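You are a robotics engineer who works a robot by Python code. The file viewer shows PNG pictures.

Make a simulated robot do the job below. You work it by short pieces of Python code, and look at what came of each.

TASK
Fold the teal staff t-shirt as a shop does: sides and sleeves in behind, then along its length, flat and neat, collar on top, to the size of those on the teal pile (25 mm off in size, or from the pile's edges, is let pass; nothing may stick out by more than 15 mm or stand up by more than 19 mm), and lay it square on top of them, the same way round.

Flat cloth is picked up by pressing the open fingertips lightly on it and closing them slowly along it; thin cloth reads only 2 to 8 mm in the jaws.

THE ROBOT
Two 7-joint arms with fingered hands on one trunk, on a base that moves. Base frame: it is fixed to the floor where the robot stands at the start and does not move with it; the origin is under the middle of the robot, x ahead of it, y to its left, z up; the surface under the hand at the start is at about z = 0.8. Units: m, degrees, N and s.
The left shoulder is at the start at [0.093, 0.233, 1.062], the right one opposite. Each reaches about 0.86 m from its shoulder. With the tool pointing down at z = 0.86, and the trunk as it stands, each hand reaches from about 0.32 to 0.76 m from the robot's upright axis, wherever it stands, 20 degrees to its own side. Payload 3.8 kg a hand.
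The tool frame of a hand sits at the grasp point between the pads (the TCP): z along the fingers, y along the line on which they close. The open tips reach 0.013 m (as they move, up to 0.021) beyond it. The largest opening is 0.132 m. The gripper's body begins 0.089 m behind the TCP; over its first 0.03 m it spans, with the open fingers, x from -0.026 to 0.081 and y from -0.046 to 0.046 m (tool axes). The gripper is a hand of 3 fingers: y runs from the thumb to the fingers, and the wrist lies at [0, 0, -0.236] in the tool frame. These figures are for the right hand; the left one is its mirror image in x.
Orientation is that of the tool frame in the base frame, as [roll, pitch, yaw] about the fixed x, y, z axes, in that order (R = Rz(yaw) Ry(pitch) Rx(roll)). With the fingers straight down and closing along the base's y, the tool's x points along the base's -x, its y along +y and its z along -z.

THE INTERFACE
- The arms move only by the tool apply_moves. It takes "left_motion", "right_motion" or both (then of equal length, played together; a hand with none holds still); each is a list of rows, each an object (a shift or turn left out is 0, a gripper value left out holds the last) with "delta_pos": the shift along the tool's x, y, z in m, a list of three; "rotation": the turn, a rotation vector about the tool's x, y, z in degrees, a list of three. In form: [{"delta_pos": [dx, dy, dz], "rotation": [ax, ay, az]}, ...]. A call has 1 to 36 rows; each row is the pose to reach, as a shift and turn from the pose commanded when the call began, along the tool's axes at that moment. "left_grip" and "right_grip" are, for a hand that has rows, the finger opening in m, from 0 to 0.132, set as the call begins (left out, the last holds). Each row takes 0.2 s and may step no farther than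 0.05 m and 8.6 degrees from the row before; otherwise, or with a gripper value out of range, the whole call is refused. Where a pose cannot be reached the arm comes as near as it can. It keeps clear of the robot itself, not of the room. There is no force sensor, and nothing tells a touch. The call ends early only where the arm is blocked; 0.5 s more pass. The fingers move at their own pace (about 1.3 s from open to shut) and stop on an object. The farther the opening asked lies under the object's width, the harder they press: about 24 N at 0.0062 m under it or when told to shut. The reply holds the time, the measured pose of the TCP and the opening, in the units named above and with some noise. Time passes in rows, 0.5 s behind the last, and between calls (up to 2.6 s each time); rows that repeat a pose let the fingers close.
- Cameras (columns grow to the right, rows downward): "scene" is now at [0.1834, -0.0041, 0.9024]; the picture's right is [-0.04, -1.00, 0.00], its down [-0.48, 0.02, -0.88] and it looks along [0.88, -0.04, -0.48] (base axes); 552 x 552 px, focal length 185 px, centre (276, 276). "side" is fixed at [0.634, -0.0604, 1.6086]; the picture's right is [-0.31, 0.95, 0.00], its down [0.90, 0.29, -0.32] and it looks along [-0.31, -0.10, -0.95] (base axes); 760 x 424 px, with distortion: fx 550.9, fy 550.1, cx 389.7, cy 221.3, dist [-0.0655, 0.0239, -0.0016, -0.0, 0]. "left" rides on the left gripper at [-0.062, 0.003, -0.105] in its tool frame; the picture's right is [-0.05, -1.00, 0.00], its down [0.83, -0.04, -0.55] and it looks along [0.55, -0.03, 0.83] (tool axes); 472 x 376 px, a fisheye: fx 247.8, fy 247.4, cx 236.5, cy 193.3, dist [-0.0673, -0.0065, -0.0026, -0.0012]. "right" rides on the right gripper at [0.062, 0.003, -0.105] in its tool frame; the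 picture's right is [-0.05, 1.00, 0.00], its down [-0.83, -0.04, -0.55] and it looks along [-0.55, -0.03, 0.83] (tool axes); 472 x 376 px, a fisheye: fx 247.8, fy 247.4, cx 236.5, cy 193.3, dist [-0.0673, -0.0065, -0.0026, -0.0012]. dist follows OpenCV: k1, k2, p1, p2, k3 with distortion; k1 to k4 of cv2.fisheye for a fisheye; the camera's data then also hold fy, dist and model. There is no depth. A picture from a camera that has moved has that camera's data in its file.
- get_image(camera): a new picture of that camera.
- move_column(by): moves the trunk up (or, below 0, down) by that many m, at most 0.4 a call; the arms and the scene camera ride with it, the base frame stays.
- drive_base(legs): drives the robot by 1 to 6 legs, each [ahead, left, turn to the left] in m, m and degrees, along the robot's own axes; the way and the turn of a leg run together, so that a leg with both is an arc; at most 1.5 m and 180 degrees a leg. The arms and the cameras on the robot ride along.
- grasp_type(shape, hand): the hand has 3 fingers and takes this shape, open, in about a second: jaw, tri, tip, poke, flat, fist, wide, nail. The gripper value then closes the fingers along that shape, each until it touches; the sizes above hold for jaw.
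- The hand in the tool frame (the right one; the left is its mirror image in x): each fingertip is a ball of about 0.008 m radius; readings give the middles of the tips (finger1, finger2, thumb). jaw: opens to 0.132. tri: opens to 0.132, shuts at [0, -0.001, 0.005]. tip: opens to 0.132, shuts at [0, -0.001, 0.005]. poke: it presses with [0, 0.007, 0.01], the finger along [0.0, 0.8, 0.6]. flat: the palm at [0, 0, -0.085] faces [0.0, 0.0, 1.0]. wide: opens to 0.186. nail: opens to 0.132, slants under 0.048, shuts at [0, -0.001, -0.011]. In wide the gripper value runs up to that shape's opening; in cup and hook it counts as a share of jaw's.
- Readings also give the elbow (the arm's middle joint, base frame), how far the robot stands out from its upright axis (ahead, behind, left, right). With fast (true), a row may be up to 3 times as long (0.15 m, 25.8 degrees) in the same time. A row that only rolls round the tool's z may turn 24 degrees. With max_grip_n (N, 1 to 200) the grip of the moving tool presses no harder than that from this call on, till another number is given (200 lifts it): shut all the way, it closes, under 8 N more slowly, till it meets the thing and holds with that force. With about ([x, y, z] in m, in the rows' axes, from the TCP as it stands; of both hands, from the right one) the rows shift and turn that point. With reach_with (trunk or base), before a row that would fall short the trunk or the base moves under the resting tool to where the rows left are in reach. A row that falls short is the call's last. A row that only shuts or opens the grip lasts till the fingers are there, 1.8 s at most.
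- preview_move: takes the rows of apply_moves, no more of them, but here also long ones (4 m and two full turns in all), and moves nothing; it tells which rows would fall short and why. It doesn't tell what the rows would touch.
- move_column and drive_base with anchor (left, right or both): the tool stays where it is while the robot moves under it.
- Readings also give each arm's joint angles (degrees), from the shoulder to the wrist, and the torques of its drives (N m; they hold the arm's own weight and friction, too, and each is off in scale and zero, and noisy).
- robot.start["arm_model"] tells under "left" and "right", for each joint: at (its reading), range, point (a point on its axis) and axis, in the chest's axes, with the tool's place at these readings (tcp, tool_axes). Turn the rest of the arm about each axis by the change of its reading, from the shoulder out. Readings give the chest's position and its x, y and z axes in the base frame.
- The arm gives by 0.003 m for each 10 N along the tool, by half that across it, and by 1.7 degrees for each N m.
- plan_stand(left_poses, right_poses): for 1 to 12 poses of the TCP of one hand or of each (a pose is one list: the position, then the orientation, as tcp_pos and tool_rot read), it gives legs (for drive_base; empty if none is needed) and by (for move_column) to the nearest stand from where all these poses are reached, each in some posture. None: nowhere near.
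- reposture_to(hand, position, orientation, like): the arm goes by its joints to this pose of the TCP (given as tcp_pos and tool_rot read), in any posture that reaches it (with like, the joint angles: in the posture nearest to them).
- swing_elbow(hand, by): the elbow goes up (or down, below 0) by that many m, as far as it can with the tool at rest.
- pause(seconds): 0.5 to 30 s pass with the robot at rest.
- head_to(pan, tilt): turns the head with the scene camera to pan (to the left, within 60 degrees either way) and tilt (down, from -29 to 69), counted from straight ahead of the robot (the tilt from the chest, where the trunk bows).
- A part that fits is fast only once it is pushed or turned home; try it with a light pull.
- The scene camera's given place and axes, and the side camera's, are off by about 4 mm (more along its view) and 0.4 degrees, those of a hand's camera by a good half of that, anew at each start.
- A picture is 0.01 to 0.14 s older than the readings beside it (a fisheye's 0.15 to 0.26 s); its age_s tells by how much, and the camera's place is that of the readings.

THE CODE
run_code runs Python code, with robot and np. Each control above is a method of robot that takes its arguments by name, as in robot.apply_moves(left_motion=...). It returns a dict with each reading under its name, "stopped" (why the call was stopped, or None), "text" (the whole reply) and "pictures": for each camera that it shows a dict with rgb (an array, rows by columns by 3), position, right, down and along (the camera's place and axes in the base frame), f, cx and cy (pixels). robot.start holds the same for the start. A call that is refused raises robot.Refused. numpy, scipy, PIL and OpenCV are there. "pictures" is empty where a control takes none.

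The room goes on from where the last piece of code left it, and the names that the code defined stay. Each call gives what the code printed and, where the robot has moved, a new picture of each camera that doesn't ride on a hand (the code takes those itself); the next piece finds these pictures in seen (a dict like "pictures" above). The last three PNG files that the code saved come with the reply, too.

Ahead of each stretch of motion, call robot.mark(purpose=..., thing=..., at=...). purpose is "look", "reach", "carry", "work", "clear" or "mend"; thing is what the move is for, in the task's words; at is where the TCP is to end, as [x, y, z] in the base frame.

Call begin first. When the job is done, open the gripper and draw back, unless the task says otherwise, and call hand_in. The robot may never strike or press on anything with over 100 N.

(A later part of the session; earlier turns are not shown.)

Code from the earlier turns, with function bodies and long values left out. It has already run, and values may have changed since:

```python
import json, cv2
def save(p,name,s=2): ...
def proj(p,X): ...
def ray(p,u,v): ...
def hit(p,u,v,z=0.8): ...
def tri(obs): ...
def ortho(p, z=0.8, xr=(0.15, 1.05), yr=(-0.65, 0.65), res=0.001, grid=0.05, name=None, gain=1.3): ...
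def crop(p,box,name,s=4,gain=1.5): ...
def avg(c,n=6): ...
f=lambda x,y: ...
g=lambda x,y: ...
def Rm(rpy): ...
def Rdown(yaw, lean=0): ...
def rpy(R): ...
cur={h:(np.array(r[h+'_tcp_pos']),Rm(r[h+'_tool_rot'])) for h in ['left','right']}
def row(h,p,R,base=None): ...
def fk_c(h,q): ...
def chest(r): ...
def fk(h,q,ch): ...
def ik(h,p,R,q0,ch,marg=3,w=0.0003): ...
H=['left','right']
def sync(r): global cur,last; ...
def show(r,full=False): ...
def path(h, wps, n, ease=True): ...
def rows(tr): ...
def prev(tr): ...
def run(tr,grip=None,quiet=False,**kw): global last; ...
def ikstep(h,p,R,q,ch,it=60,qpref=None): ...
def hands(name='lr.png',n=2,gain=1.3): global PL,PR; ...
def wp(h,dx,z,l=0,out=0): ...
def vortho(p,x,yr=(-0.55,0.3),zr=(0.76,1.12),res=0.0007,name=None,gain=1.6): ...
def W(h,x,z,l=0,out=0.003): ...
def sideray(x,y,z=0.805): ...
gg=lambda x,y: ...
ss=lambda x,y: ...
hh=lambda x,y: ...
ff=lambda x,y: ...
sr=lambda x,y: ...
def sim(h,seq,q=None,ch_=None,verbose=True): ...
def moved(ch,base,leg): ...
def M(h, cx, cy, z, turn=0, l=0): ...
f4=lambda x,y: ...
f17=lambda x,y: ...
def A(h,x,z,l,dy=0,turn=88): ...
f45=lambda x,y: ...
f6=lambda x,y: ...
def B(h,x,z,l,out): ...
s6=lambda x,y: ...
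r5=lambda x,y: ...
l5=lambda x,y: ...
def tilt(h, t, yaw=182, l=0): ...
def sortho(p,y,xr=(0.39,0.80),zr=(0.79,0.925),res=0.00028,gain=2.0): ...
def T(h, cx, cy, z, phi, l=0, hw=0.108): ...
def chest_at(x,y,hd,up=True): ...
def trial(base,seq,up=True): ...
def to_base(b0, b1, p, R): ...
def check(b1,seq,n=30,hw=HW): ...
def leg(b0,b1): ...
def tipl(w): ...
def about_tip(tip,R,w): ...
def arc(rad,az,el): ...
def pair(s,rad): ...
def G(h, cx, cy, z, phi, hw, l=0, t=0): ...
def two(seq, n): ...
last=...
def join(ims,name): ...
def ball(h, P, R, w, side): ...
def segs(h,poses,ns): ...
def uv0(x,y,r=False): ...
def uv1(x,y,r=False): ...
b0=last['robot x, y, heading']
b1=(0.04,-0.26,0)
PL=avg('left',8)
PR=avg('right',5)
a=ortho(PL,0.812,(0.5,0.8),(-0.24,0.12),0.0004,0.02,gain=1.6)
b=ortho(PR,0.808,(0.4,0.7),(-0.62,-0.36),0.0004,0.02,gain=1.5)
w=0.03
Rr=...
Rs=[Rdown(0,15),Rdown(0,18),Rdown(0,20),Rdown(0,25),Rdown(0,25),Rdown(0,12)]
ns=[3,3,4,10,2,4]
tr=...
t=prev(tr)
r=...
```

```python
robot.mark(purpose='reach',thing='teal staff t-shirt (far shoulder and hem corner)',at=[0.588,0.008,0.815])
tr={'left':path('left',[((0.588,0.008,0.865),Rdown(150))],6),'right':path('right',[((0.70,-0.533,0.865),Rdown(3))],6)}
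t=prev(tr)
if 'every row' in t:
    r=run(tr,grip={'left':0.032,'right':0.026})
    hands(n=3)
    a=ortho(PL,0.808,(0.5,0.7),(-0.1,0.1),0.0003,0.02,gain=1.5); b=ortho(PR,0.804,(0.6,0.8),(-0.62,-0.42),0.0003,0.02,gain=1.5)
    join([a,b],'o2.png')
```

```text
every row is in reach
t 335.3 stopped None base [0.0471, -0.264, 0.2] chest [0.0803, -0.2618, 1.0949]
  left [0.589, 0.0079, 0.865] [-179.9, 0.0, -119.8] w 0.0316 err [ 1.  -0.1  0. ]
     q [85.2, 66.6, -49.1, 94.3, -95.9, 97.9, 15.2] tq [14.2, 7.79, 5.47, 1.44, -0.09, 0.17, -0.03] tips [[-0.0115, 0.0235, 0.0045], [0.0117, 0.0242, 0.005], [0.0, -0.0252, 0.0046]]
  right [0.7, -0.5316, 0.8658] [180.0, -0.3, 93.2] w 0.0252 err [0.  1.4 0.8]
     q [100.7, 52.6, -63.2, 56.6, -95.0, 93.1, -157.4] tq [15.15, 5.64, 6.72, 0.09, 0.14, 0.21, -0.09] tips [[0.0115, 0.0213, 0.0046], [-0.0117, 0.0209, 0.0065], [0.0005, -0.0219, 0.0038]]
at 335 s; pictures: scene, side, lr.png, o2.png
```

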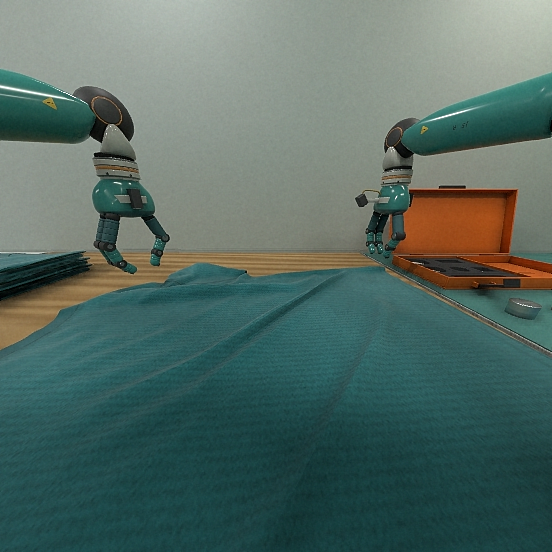

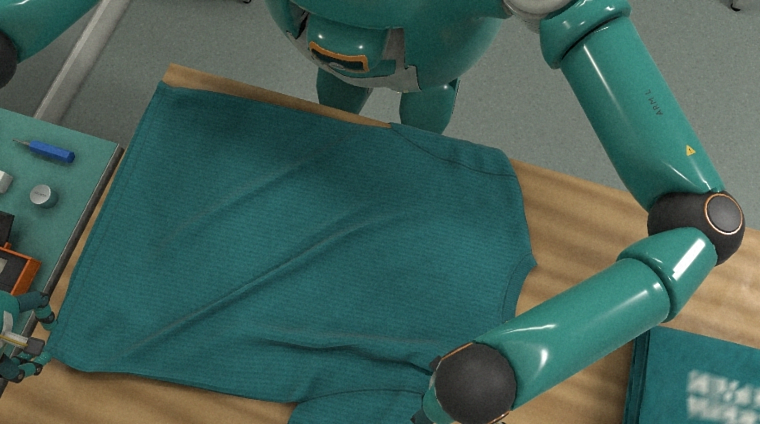

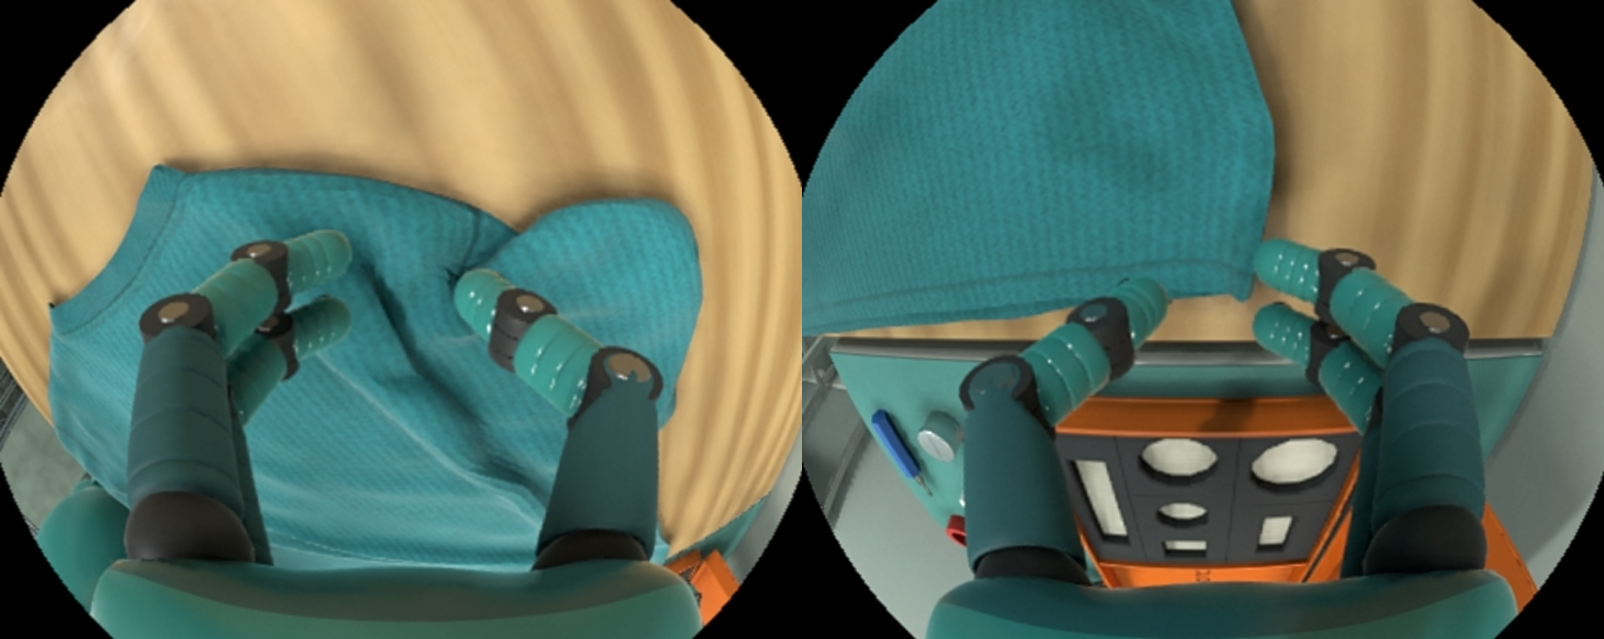

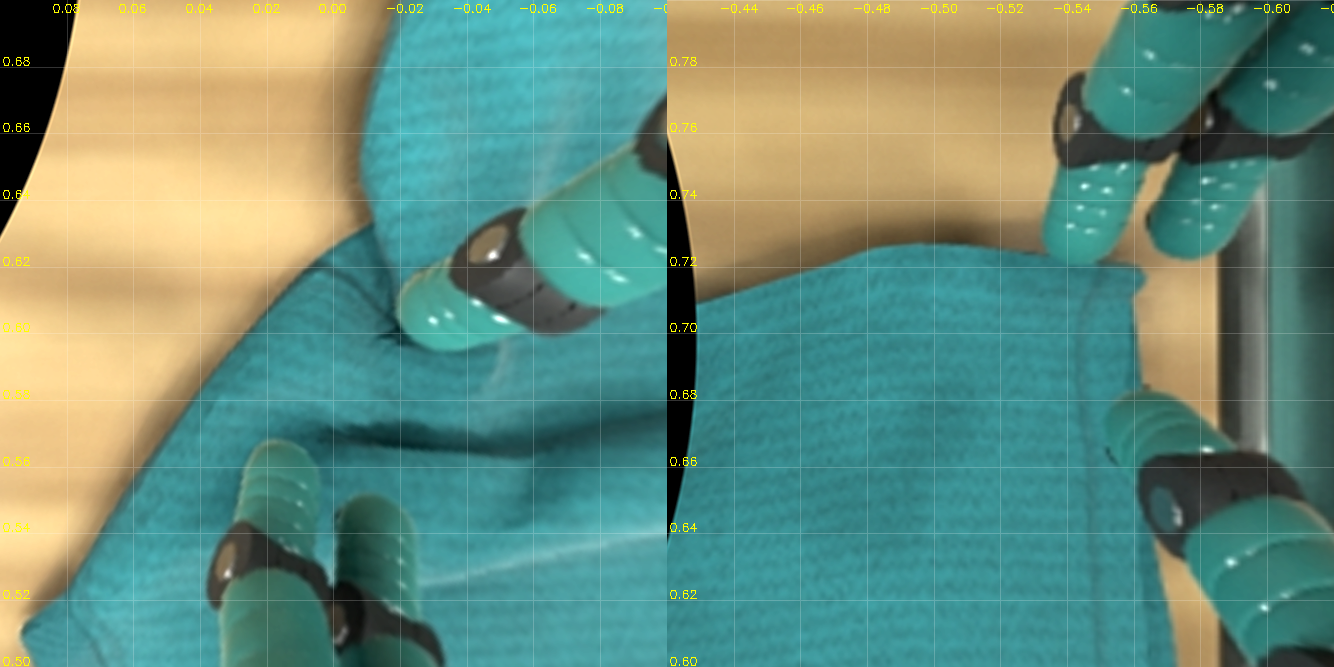

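```python
tr={'left':path('left',[((0.590,0.011,0.8145),Rdown(150))],6),'right':path('right',[((0.697,-0.539,0.8128),Rdown(3))],6)}
r=run(tr)
r=run({h:[cur[h]]*6 for h in H},grip=0,max_grip_n=7.5)
hands()
```

```text
t 337.0 stopped None base [0.0471, -0.264, 0.2] chest [0.0798, -0.2618, 1.0954]
  left [0.5907, 0.0102, 0.8174] [-179.8, -0.1, -119.7] w 0.0323 err [ 0.7 -0.8  2.9]
     q [81.1, 65.1, -50.9, 92.8, -99.3, 93.0, 14.0] tq [11.18, 6.73, 3.41, 1.09, -0.14, 0.0, -0.07] tips [[-0.0123, 0.0235, 0.0055], [0.0123, 0.0229, 0.0048], [0.0, -0.0252, 0.0046]]
  right [0.6974, -0.5365, 0.8148] [179.8, -0.2, 93.2] w 0.0253 err [0.4 2.5 2. ]
     q [96.1, 51.7, -64.1, 56.6, -96.3, 87.9, -157.8] tq [12.73, 6.0, 5.17, 0.36, 0.16, 0.14, 0.01] tips [[0.0115, 0.0213, 0.0046], [-0.0117, 0.0209, 0.0065], [0.0005, -0.0219, 0.0038]]
t 338.7 stopped None base [0.0471, -0.264, 0.2] chest [0.0798, -0.2618, 1.0953]
  left [0.5906, 0.0103, 0.818] [-179.6, 0.0, -119.7] w 0.0 err [ 0.6 -0.7  3.5]
     q [81.1, 65.2, -50.8, 93.0, -99.4, 92.9, 14.1] tq [10.37, 7.33, 3.12, 1.39, 0.03, 0.04, -0.04] tips [[-0.0126, 0.0079, 0.0054], [0.0113, 0.0109, 0.005], [-0.0002, -0.0094, 0.0056]]
  right [0.6973, -0.5361, 0.8159] [179.8, -0.3, 93.2] w 0.0 err [0.3 2.9 3.1]
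     q [96.2, 51.7, -64.0, 56.6, -96.2, 88.0, -157.8] tq [11.96, 5.61, 4.84, 0.19, 0.06, 0.11, -0.02] tips [[0.0122, 0.0049, 0.0059], [-0.012, 0.0069, 0.0058], [-0.0006, -0.0105, 0.0053]]
at 339 s; pictures: scene, side, lr.png
```

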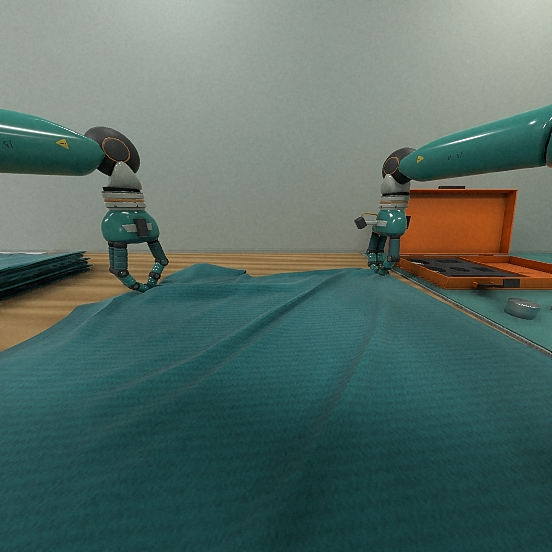

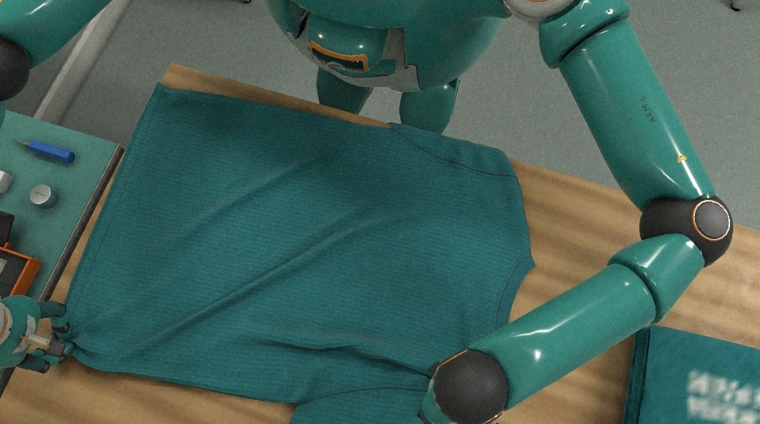

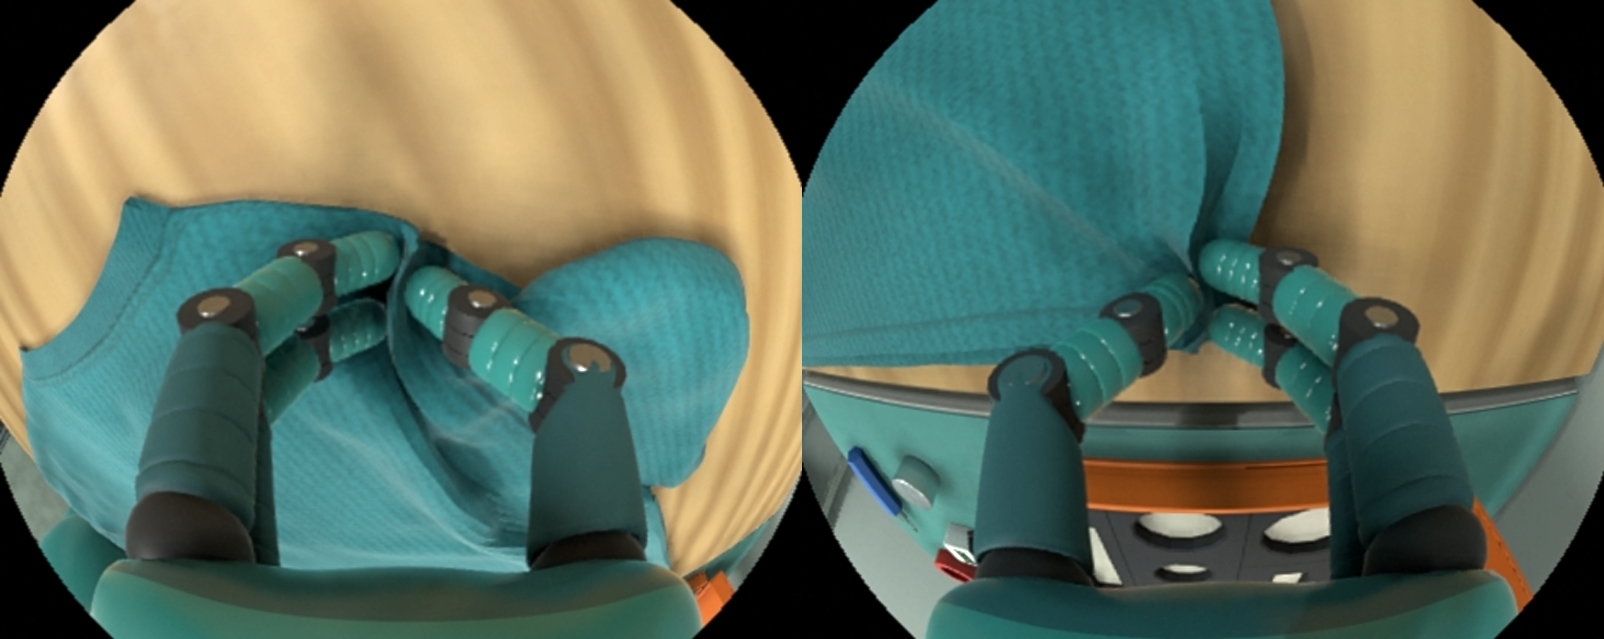

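```python
robot.mark(purpose='mend',thing='teal staff t-shirt (lift the far side, let the sleeve fall open)',at=[0.55,0.075,1.045])
tr={'left':path('left',[((0.615,0.045,0.87),Rdown(158)),((0.60,0.07,0.95),Rdown(162,-5)),((0.55,0.075,1.05),Rdown(162,-10))],14),
    'right':path('right',[((0.69,-0.527,0.87),Rdown(2)),((0.65,-0.512,0.95),Rdown(0,5)),((0.59,-0.508,1.05),Rdown(0,10))],14)}
t=prev(tr)
if 'every row' in t:
    r=run(tr,grip=0,max_grip_n=9)
    hands(n=3)
    ps=avg('side',3); ortho(ps,0.806,(0.15,0.8),(-0.62,0.2),0.0007,name='o.png')
```

```text
every row is in reach
t 342.0 stopped None base [0.0471, -0.264, 0.2] chest [0.0799, -0.2617, 1.0967]
  left [0.5492, 0.075, 1.0497] [-170.0, 0.1, -107.7] w 0.0 err [-0.8  0.  -0.3]
     q [94.1, 86.1, -38.2, 100.9, -81.2, 105.3, 23.1] tq [11.03, 6.65, 5.19, -0.68, -0.17, 0.08, -0.05] tips [[-0.0121, 0.0034, 0.0058], [0.012, 0.004, 0.0058], [0.0004, -0.0087, 0.0037]]
  right [0.5898, -0.5067, 1.0495] [170.0, -0.2, 90.2] w 0.0 err [-0.2  1.3 -0.5]
     q [111.0, 73.0, -55.9, 96.4, -84.5, 103.6, -129.6] tq [11.39, 4.12, 8.42, -0.95, -0.07, 0.12, 0.01] tips [[0.0124, 0.0059, 0.0048], [-0.012, 0.0069, 0.0058], [0.0, -0.0098, 0.0057]]
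at 343 s; pictures: scene, side, lr.png, o.png
```

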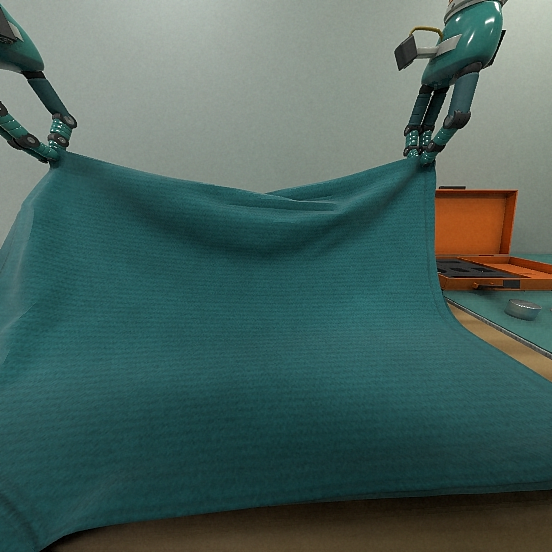

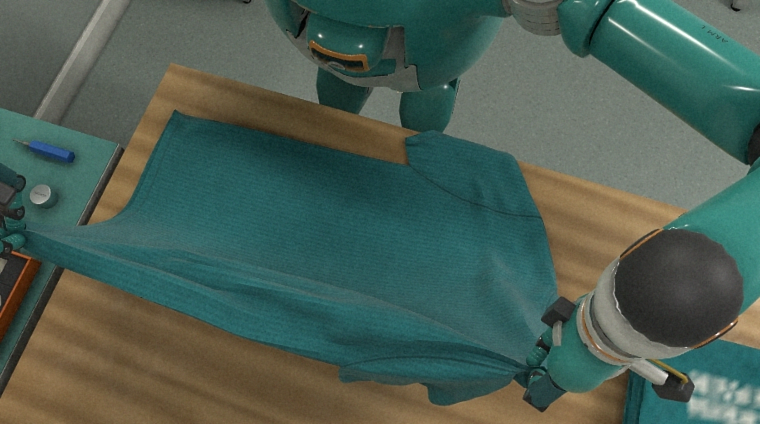

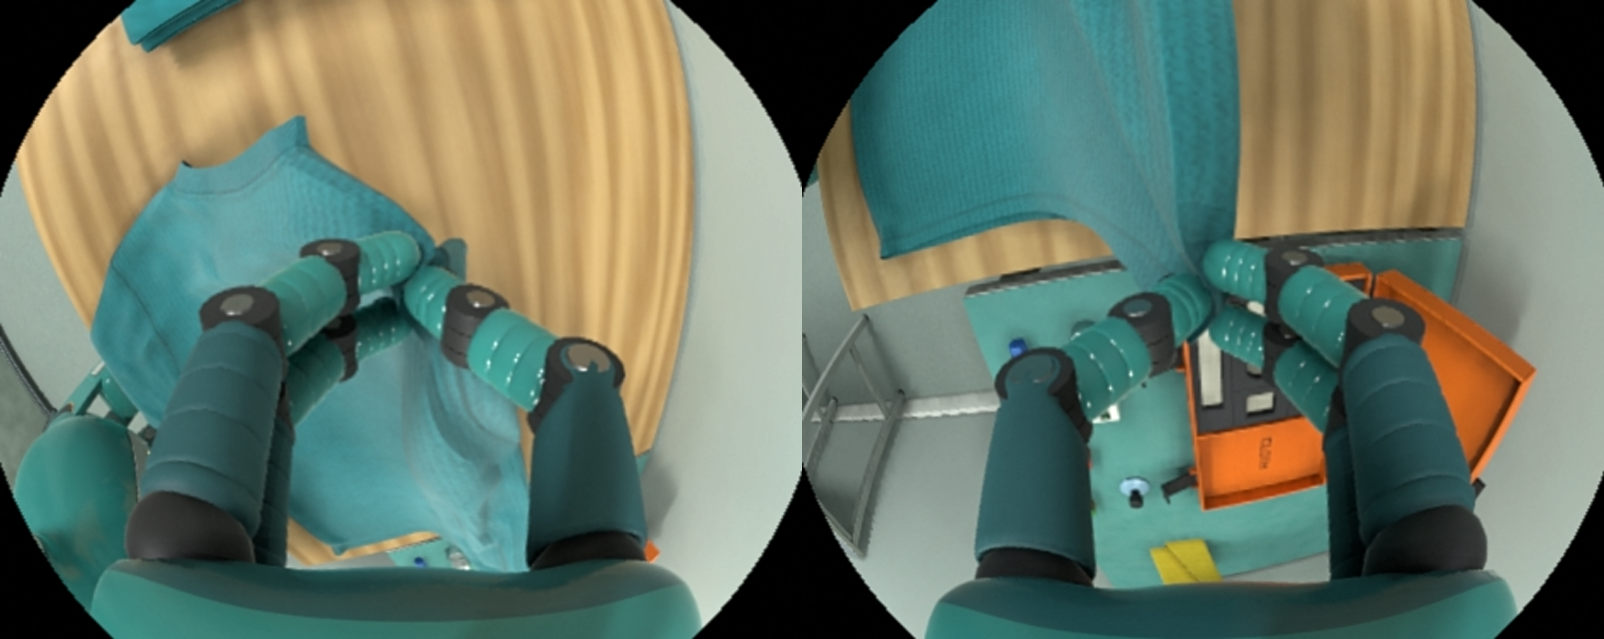

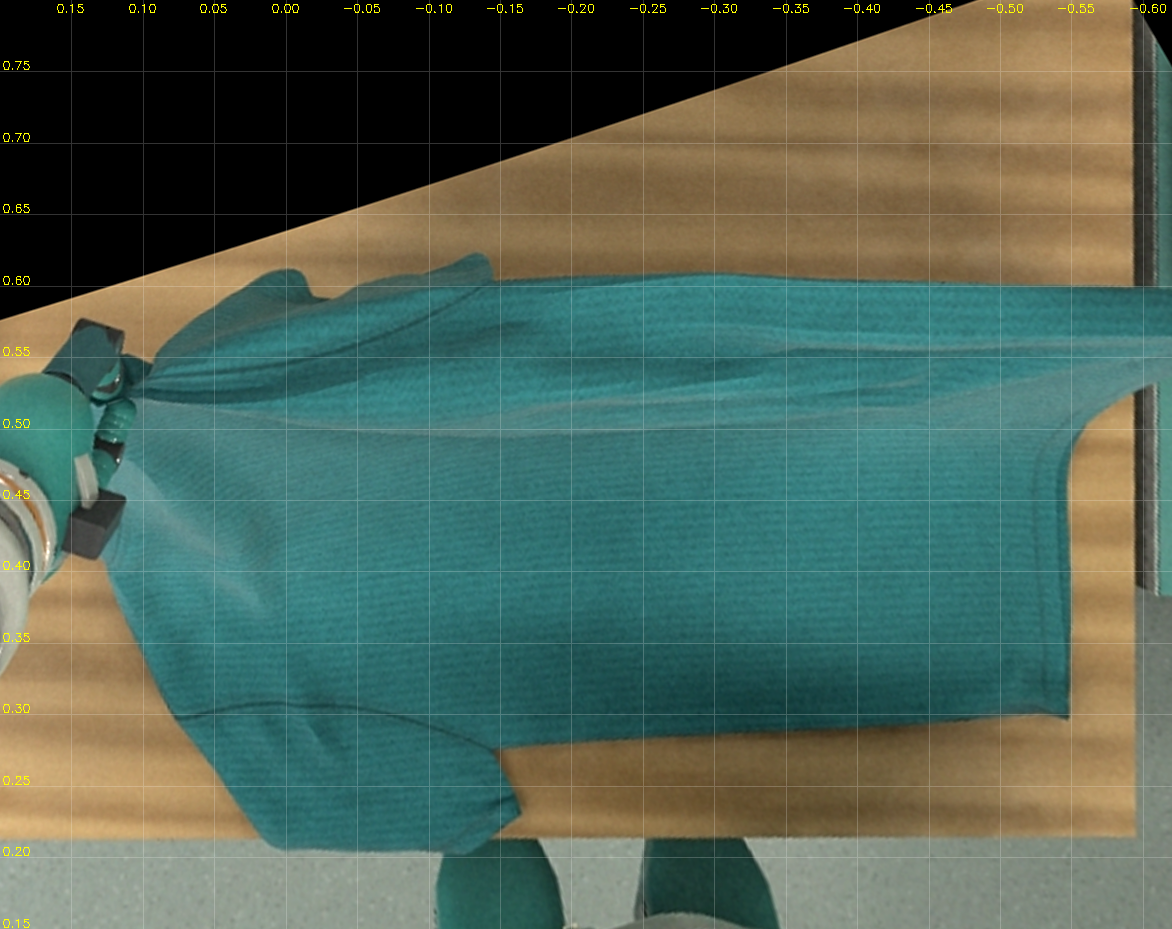

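```python
robot.mark(purpose='mend',thing='teal staff t-shirt (lay the far sleeve out)',at=[0.495,0.075,0.845])
tr={'left':path('left',[((0.63,0.075,1.05),Rdown(164,-18))],6),'right':path('right',[((0.652,-0.508,1.05),Rdown(0,16))],6)}
tr2={'left':None}
c0=dict(cur)
for h in H: cur[h]=tr[h][-1]
tr2={'left':path('left',[((0.618,0.075,1.005),Rdown(164,-14)),((0.52,0.075,0.88),Rdown(164,-5)),((0.495,0.075,0.845),Rdown(164,0))],14),
     'right':path('right',[((0.645,-0.508,1.01),Rdown(0,14)),((0.565,-0.505,0.92),Rdown(0,5)),((0.55,-0.503,0.90),Rdown(0,3))],14)}
cur.update(c0)
tr={h:tr[h]+tr2[h] for h in H}
t=prev(tr)
if 'every row' in t:
    r=run(tr)
    hands(n=3)
    ps=avg('side',3); ortho(ps,0.806,(0.15,0.8),(-0.62,0.2),0.0007,name='o.png')
```

```text
every row is in reach
t 347.2 stopped None base [0.0471, -0.264, 0.2] chest [0.0804, -0.2616, 1.096]
  left [0.4951, 0.0744, 0.8448] [-179.7, -0.4, -105.5] w 0.0 err [ 0.1 -0.6 -0.2]
     q [71.2, 87.5, -46.8, 114.4, -89.7, 86.1, 29.9] tq [9.19, 9.27, 5.27, 0.07, -0.07, 0.19, -0.09] tips [[-0.0121, 0.0034, 0.0058], [0.012, 0.004, 0.0058], [0.0004, -0.0087, 0.0037]]
  right [0.5499, -0.5016, 0.8998] [176.7, -0.3, 90.2] w 0.0 err [-0.1  1.4 -0.2]
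     q [95.5, 74.5, -60.9, 108.3, -88.5, 91.1, -123.9] tq [10.57, 6.08, 8.86, -0.37, 0.01, 0.02, 0.02] tips [[0.0124, 0.0059, 0.0048], [-0.0123, 0.0059, 0.006], [0.0, -0.0098, 0.0057]]
at 347 s; pictures: scene, side, lr.png, o.png
```

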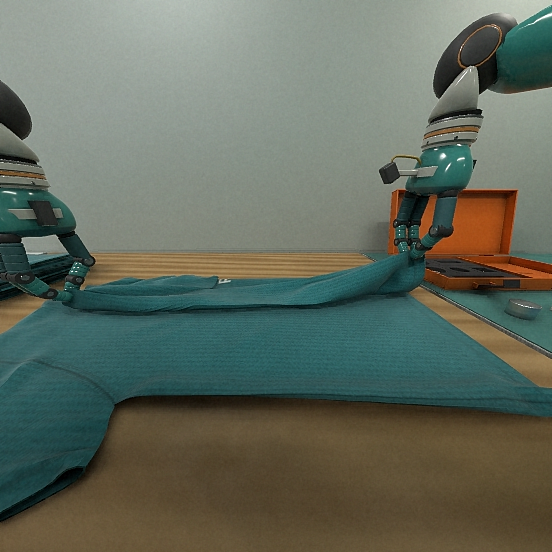

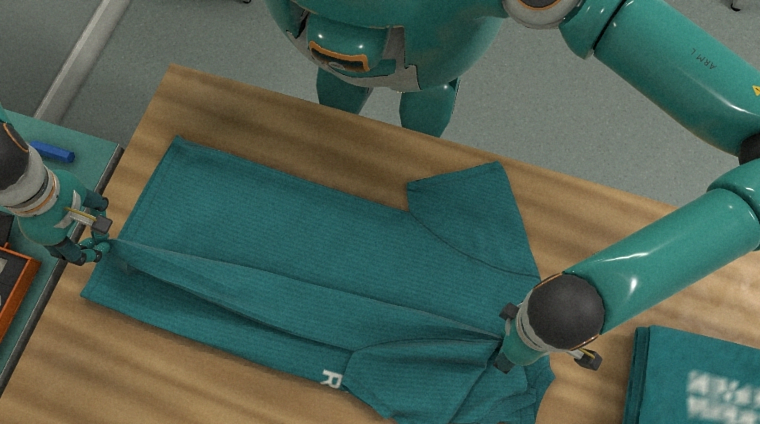

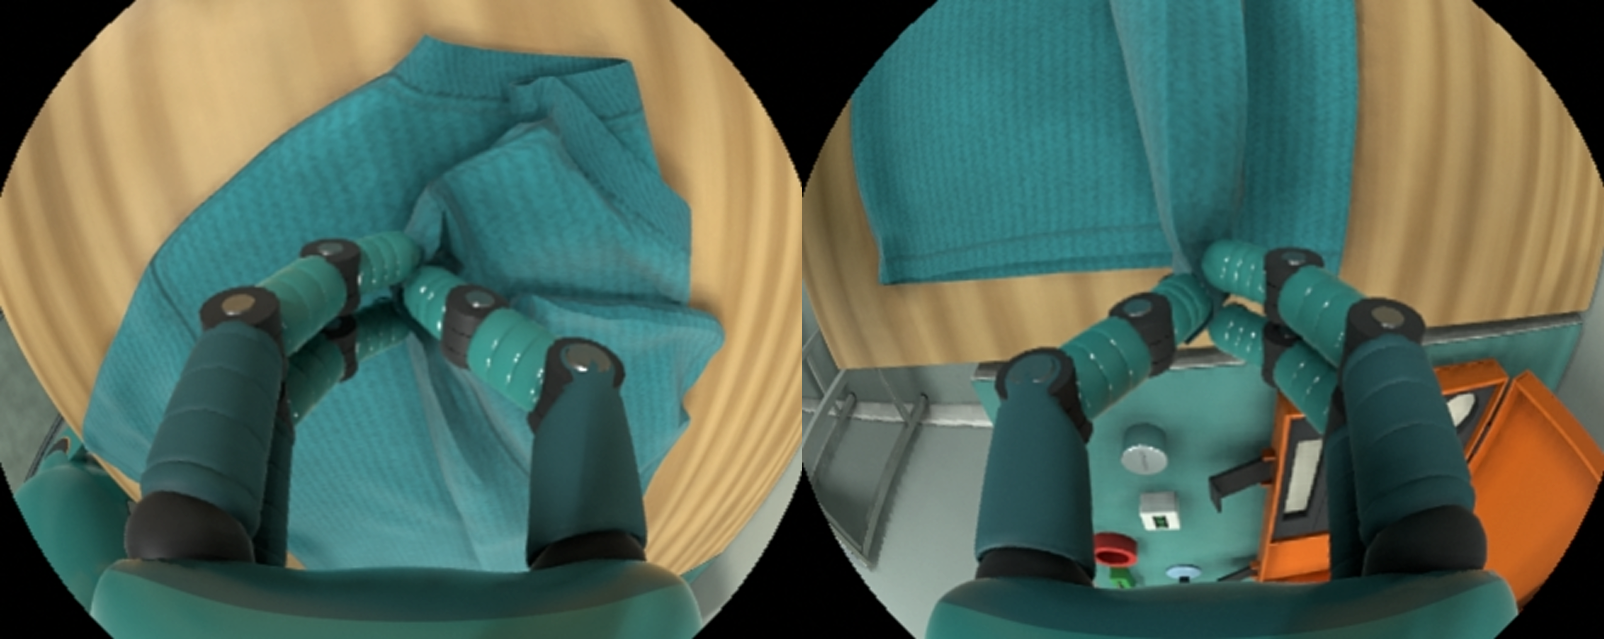

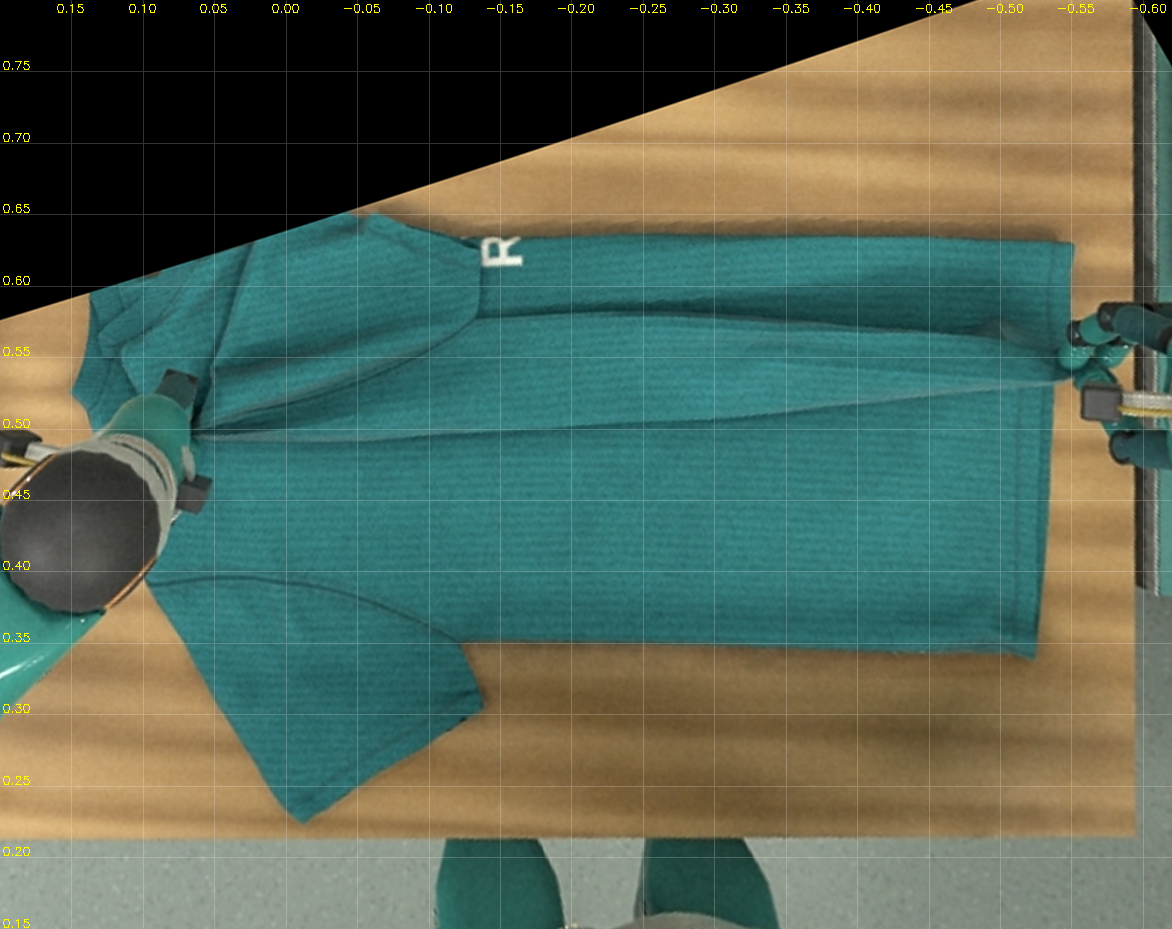

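```python
robot.mark(purpose='reach',thing='teal staff t-shirt (far cuff)',at=[0.66,0.0,0.90])
tr={'left':[cur['left']]*3+path('left',[((0.495,0.075,0.895),Rdown(164))],4)}
r=run(tr,grip=0.03)
PL=avg('left',2); crop(PL,(130,60,400,300),'a.png',3,1.4)
```

```text
t 349.7 stopped None base [0.0471, -0.264, 0.2] chest [0.0803, -0.2616, 1.096]
  left [0.4949, 0.0743, 0.8947] [-179.7, -0.3, -105.6] w 0.0301 err [-0.1 -0.7 -0.3]
     q [75.6, 89.3, -43.7, 114.2, -84.7, 91.8, 29.7] tq [9.46, 8.64, 5.56, 0.17, 0.04, 0.19, -0.02] tips [[-0.0118, 0.0227, 0.0047], [0.0124, 0.0236, 0.0049], [0.0001, -0.0241, 0.0036]]
  right [0.5499, -0.5017, 0.8998] [176.7, -0.3, 90.2] w 0.0 err [-0.1  1.3 -0.2]
     q [95.5, 74.5, -60.8, 108.2, -88.5, 91.1, -123.9] tq [10.9, 5.8, 8.86, -0.57, 0.01, 0.11, -0.04] tips [[0.0124, 0.0059, 0.0048], [-0.0123, 0.0059, 0.006], [0.0, -0.0098, 0.0057]]
at 350 s; pictures: scene, side, a.png
```

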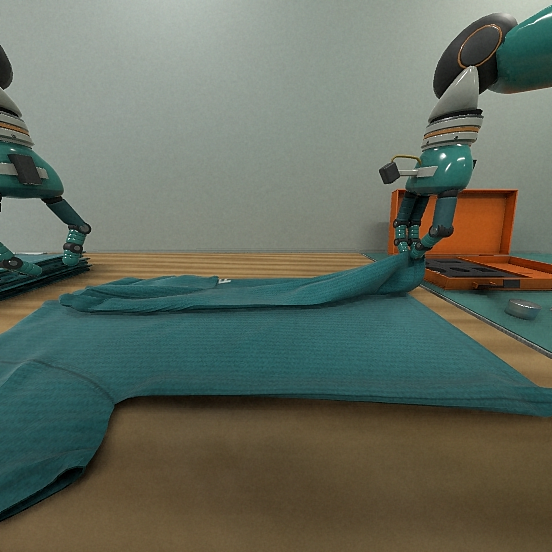

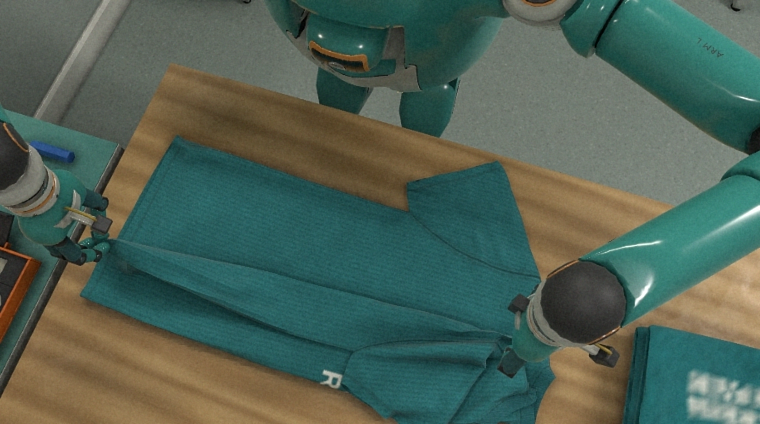

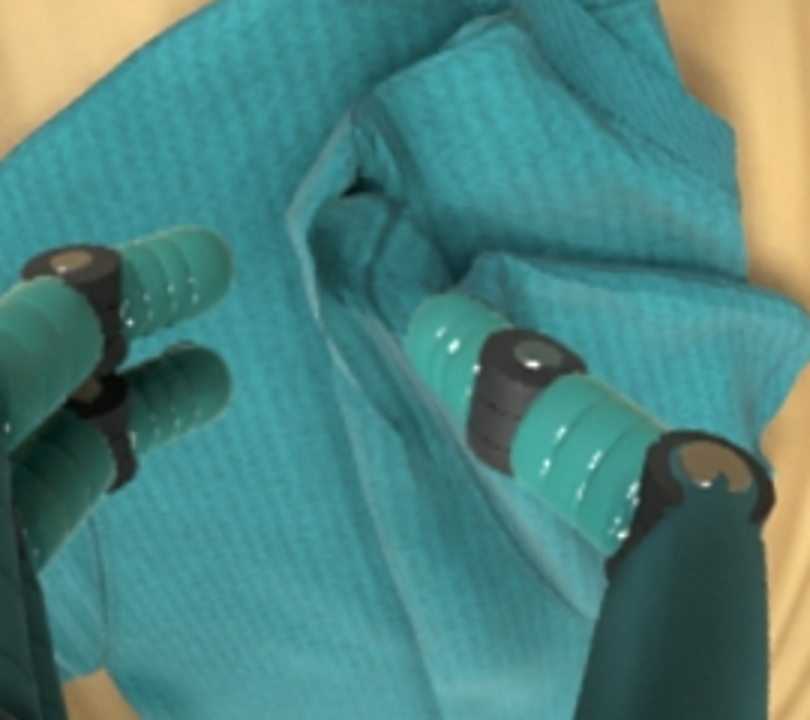

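```python
tr={'left':path('left',[((0.58,0.035,0.905),Rdown(160)),((0.655,0.0,0.90),Rdown(155))],8)}
t=prev(tr)
if 'every row' in t:
    r=run(tr)
    PL=avg('left',6); crop(PL,(110,20,400,300),'a.png',3.5,1.4)
    ortho(PL,0.812,(0.5,0.76),(-0.16,0.14),0.0003,0.02,gain=1.5,name='o2.png')
```

```text
every row is in reach
t 351.8 stopped None base [0.0471, -0.264, 0.2] chest [0.0802, -0.2616, 1.096]
  left [0.6557, -0.0003, 0.9] [-179.8, 0.0, -114.8] w 0.0301 err [ 0.7 -0.3  0. ]
     q [95.6, 57.8, -52.3, 73.8, -97.8, 101.0, 10.6] tq [15.92, 7.54, 5.03, 1.86, -0.06, 0.03, 0.0] tips [[-0.0118, 0.0227, 0.0047], [0.0124, 0.0236, 0.0049], [0.0001, -0.0241, 0.0036]]
  right [0.5499, -0.5016, 0.9] [176.7, -0.2, 90.2] w 0.0 err [-0.1  1.4  0. ]
     q [95.5, 74.5, -60.8, 108.3, -88.5, 91.1, -123.9] tq [10.79, 6.16, 8.91, -0.45, 0.01, 0.08, -0.08] tips [[0.0124, 0.0059, 0.0048], [-0.0123, 0.0059, 0.006], [0.0, -0.0098, 0.0057]]
at 352 s; pictures: scene, side, a.png, o2.png
```

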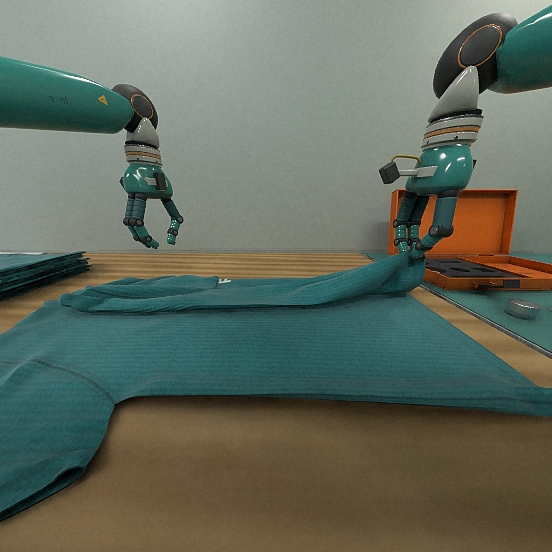

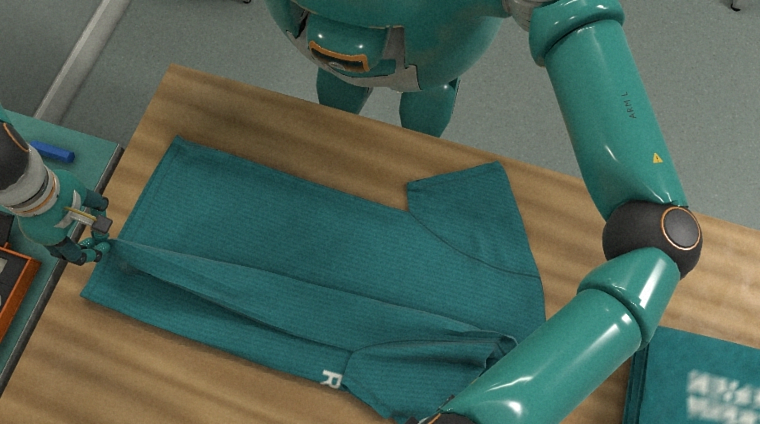

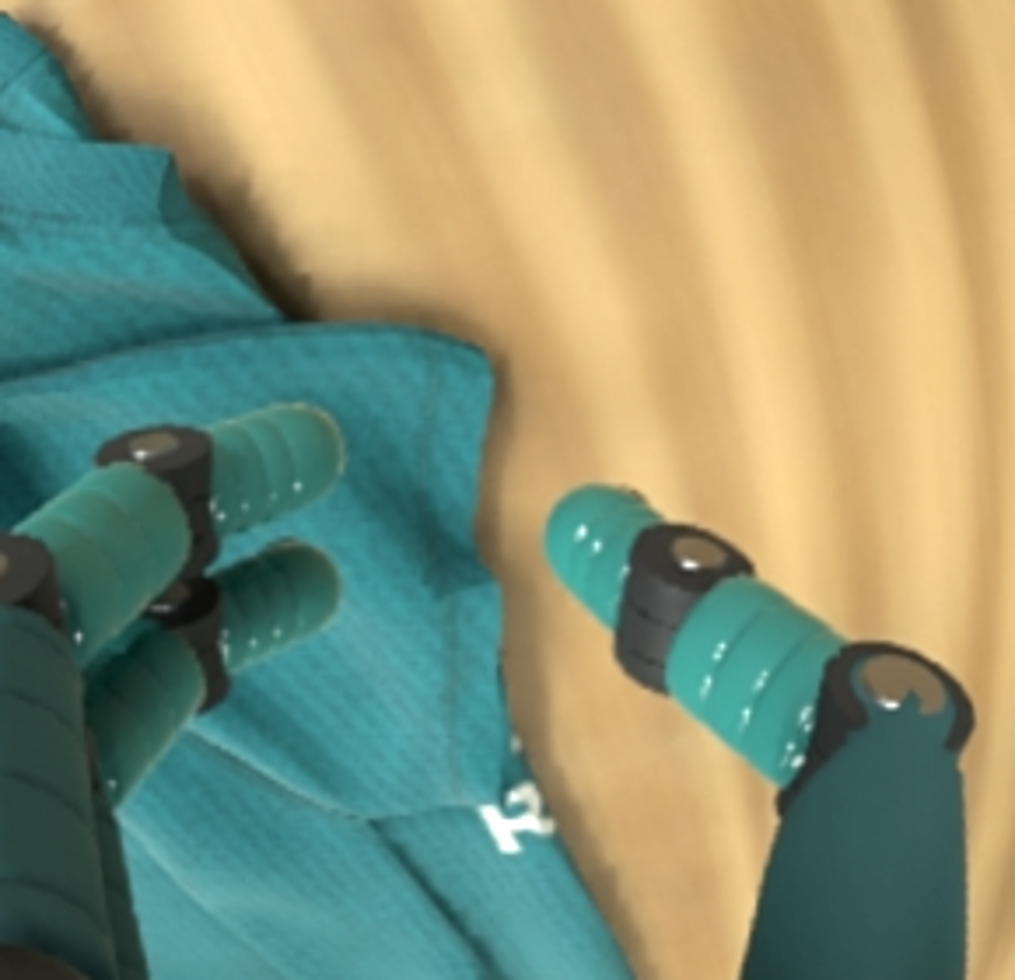

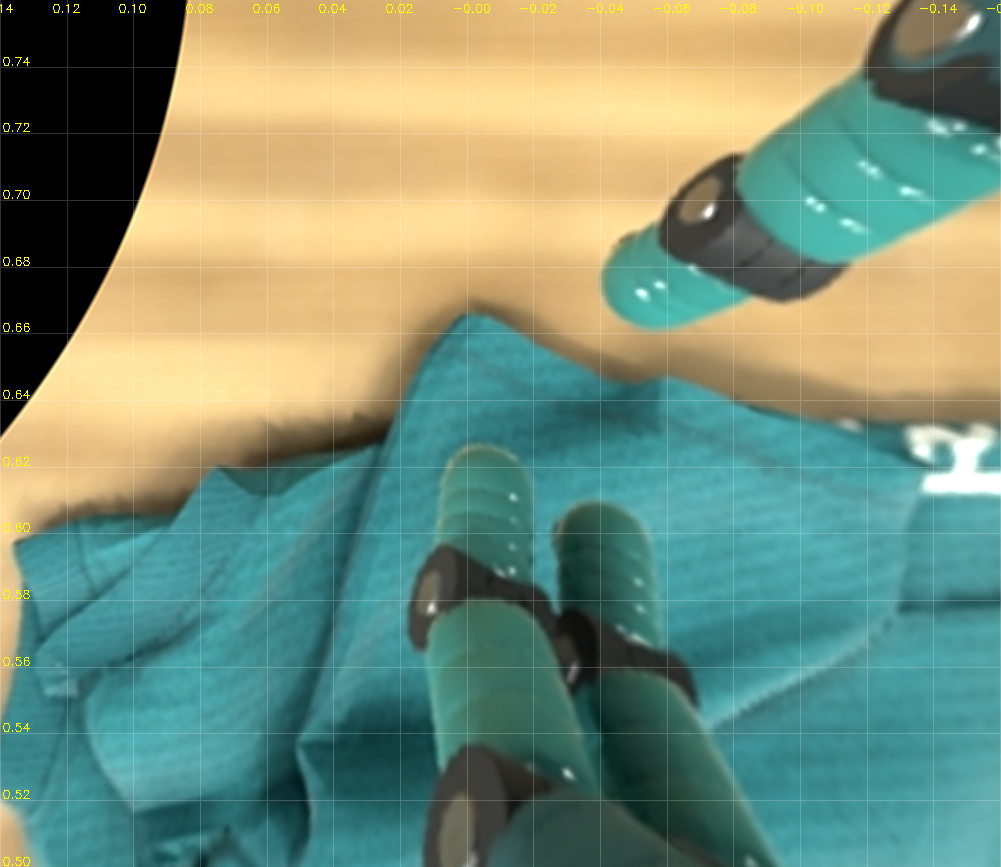

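```python
tr={'left':path('left',[((0.648,-0.014,0.86),Rdown(95)),((0.647,-0.016,0.84),Rdown(81)),((0.647,-0.016,0.8147),Rdown(81))],14)}
t=prev(tr)
if 'every row' in t:
    r=run(tr,grip=0.024)
    a=avg('left',2)
    r=run({'left':[cur['left']]*5},grip=0,max_grip_n=7.5)
    b=avg('left',2)
    join([cv2.resize(np.clip(p['rgb'][60:290,150:340]*1.4,0,255).astype(np.uint8),None,fx=4,fy=4,interpolation=cv2.INTER_CUBIC) for p in (a,b)],'a.png')
```

```text
every row is in reach
t 355.0 stopped None base [0.0471, -0.264, 0.2] chest [0.0799, -0.2618, 1.0961]
  left [0.6477, -0.0161, 0.8173] [-179.9, 0.1, 171.4] w 0.0235 err [ 0.7 -0.1  2.6]
     q [89.9, 56.0, -57.7, 76.1, -99.6, 91.5, -60.4] tq [14.23, 6.24, 3.71, 1.38, 0.04, -0.06, -0.07] tips [[-0.0124, 0.0198, 0.0052], [0.0119, 0.0204, 0.0046], [0.0002, -0.0202, 0.0039]]
  right [0.5496, -0.5018, 0.9] [176.7, -0.3, 90.2] w 0.0 err [-0.4  1.2  0. ]
     q [95.5, 74.5, -60.8, 108.2, -88.6, 91.1, -123.9] tq [10.78, 5.46, 8.77, -0.52, 0.01, 0.04, -0.04] tips [[0.0124, 0.0059, 0.0048], [-0.0123, 0.0059, 0.006], [0.0, -0.0098, 0.0057]]
t 356.5 stopped None base [0.0471, -0.264, 0.2] chest [0.0795, -0.2618, 1.0964]
  left [0.6481, -0.0158, 0.8184] [-180.0, 0.2, 171.4] w 0.0 err [1.1 0.2 3.7]
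     q [90.0, 56.0, -57.6, 76.0, -99.6, 91.6, -60.4] tq [13.07, 5.33, 3.06, 1.5, 0.29, -0.22, -0.07] tips [[-0.012, 0.0065, 0.0069], [0.0118, 0.0052, 0.0078], [-0.0006, -0.0092, 0.0051]]
  right [0.5494, -0.5017, 0.9001] [176.6, -0.3, 90.2] w 0.0 err [-0.6  1.3  0.1]
     q [95.5, 74.5, -60.8, 108.2, -88.6, 91.1, -123.9] tq [10.55, 5.63, 8.61, -0.51, 0.01, 0.07, -0.03] tips [[0.0124, 0.0059, 0.0048], [-0.0123, 0.0059, 0.006], [0.0, -0.0098, 0.0057]]
at 356 s; pictures: scene, side, a.png
```

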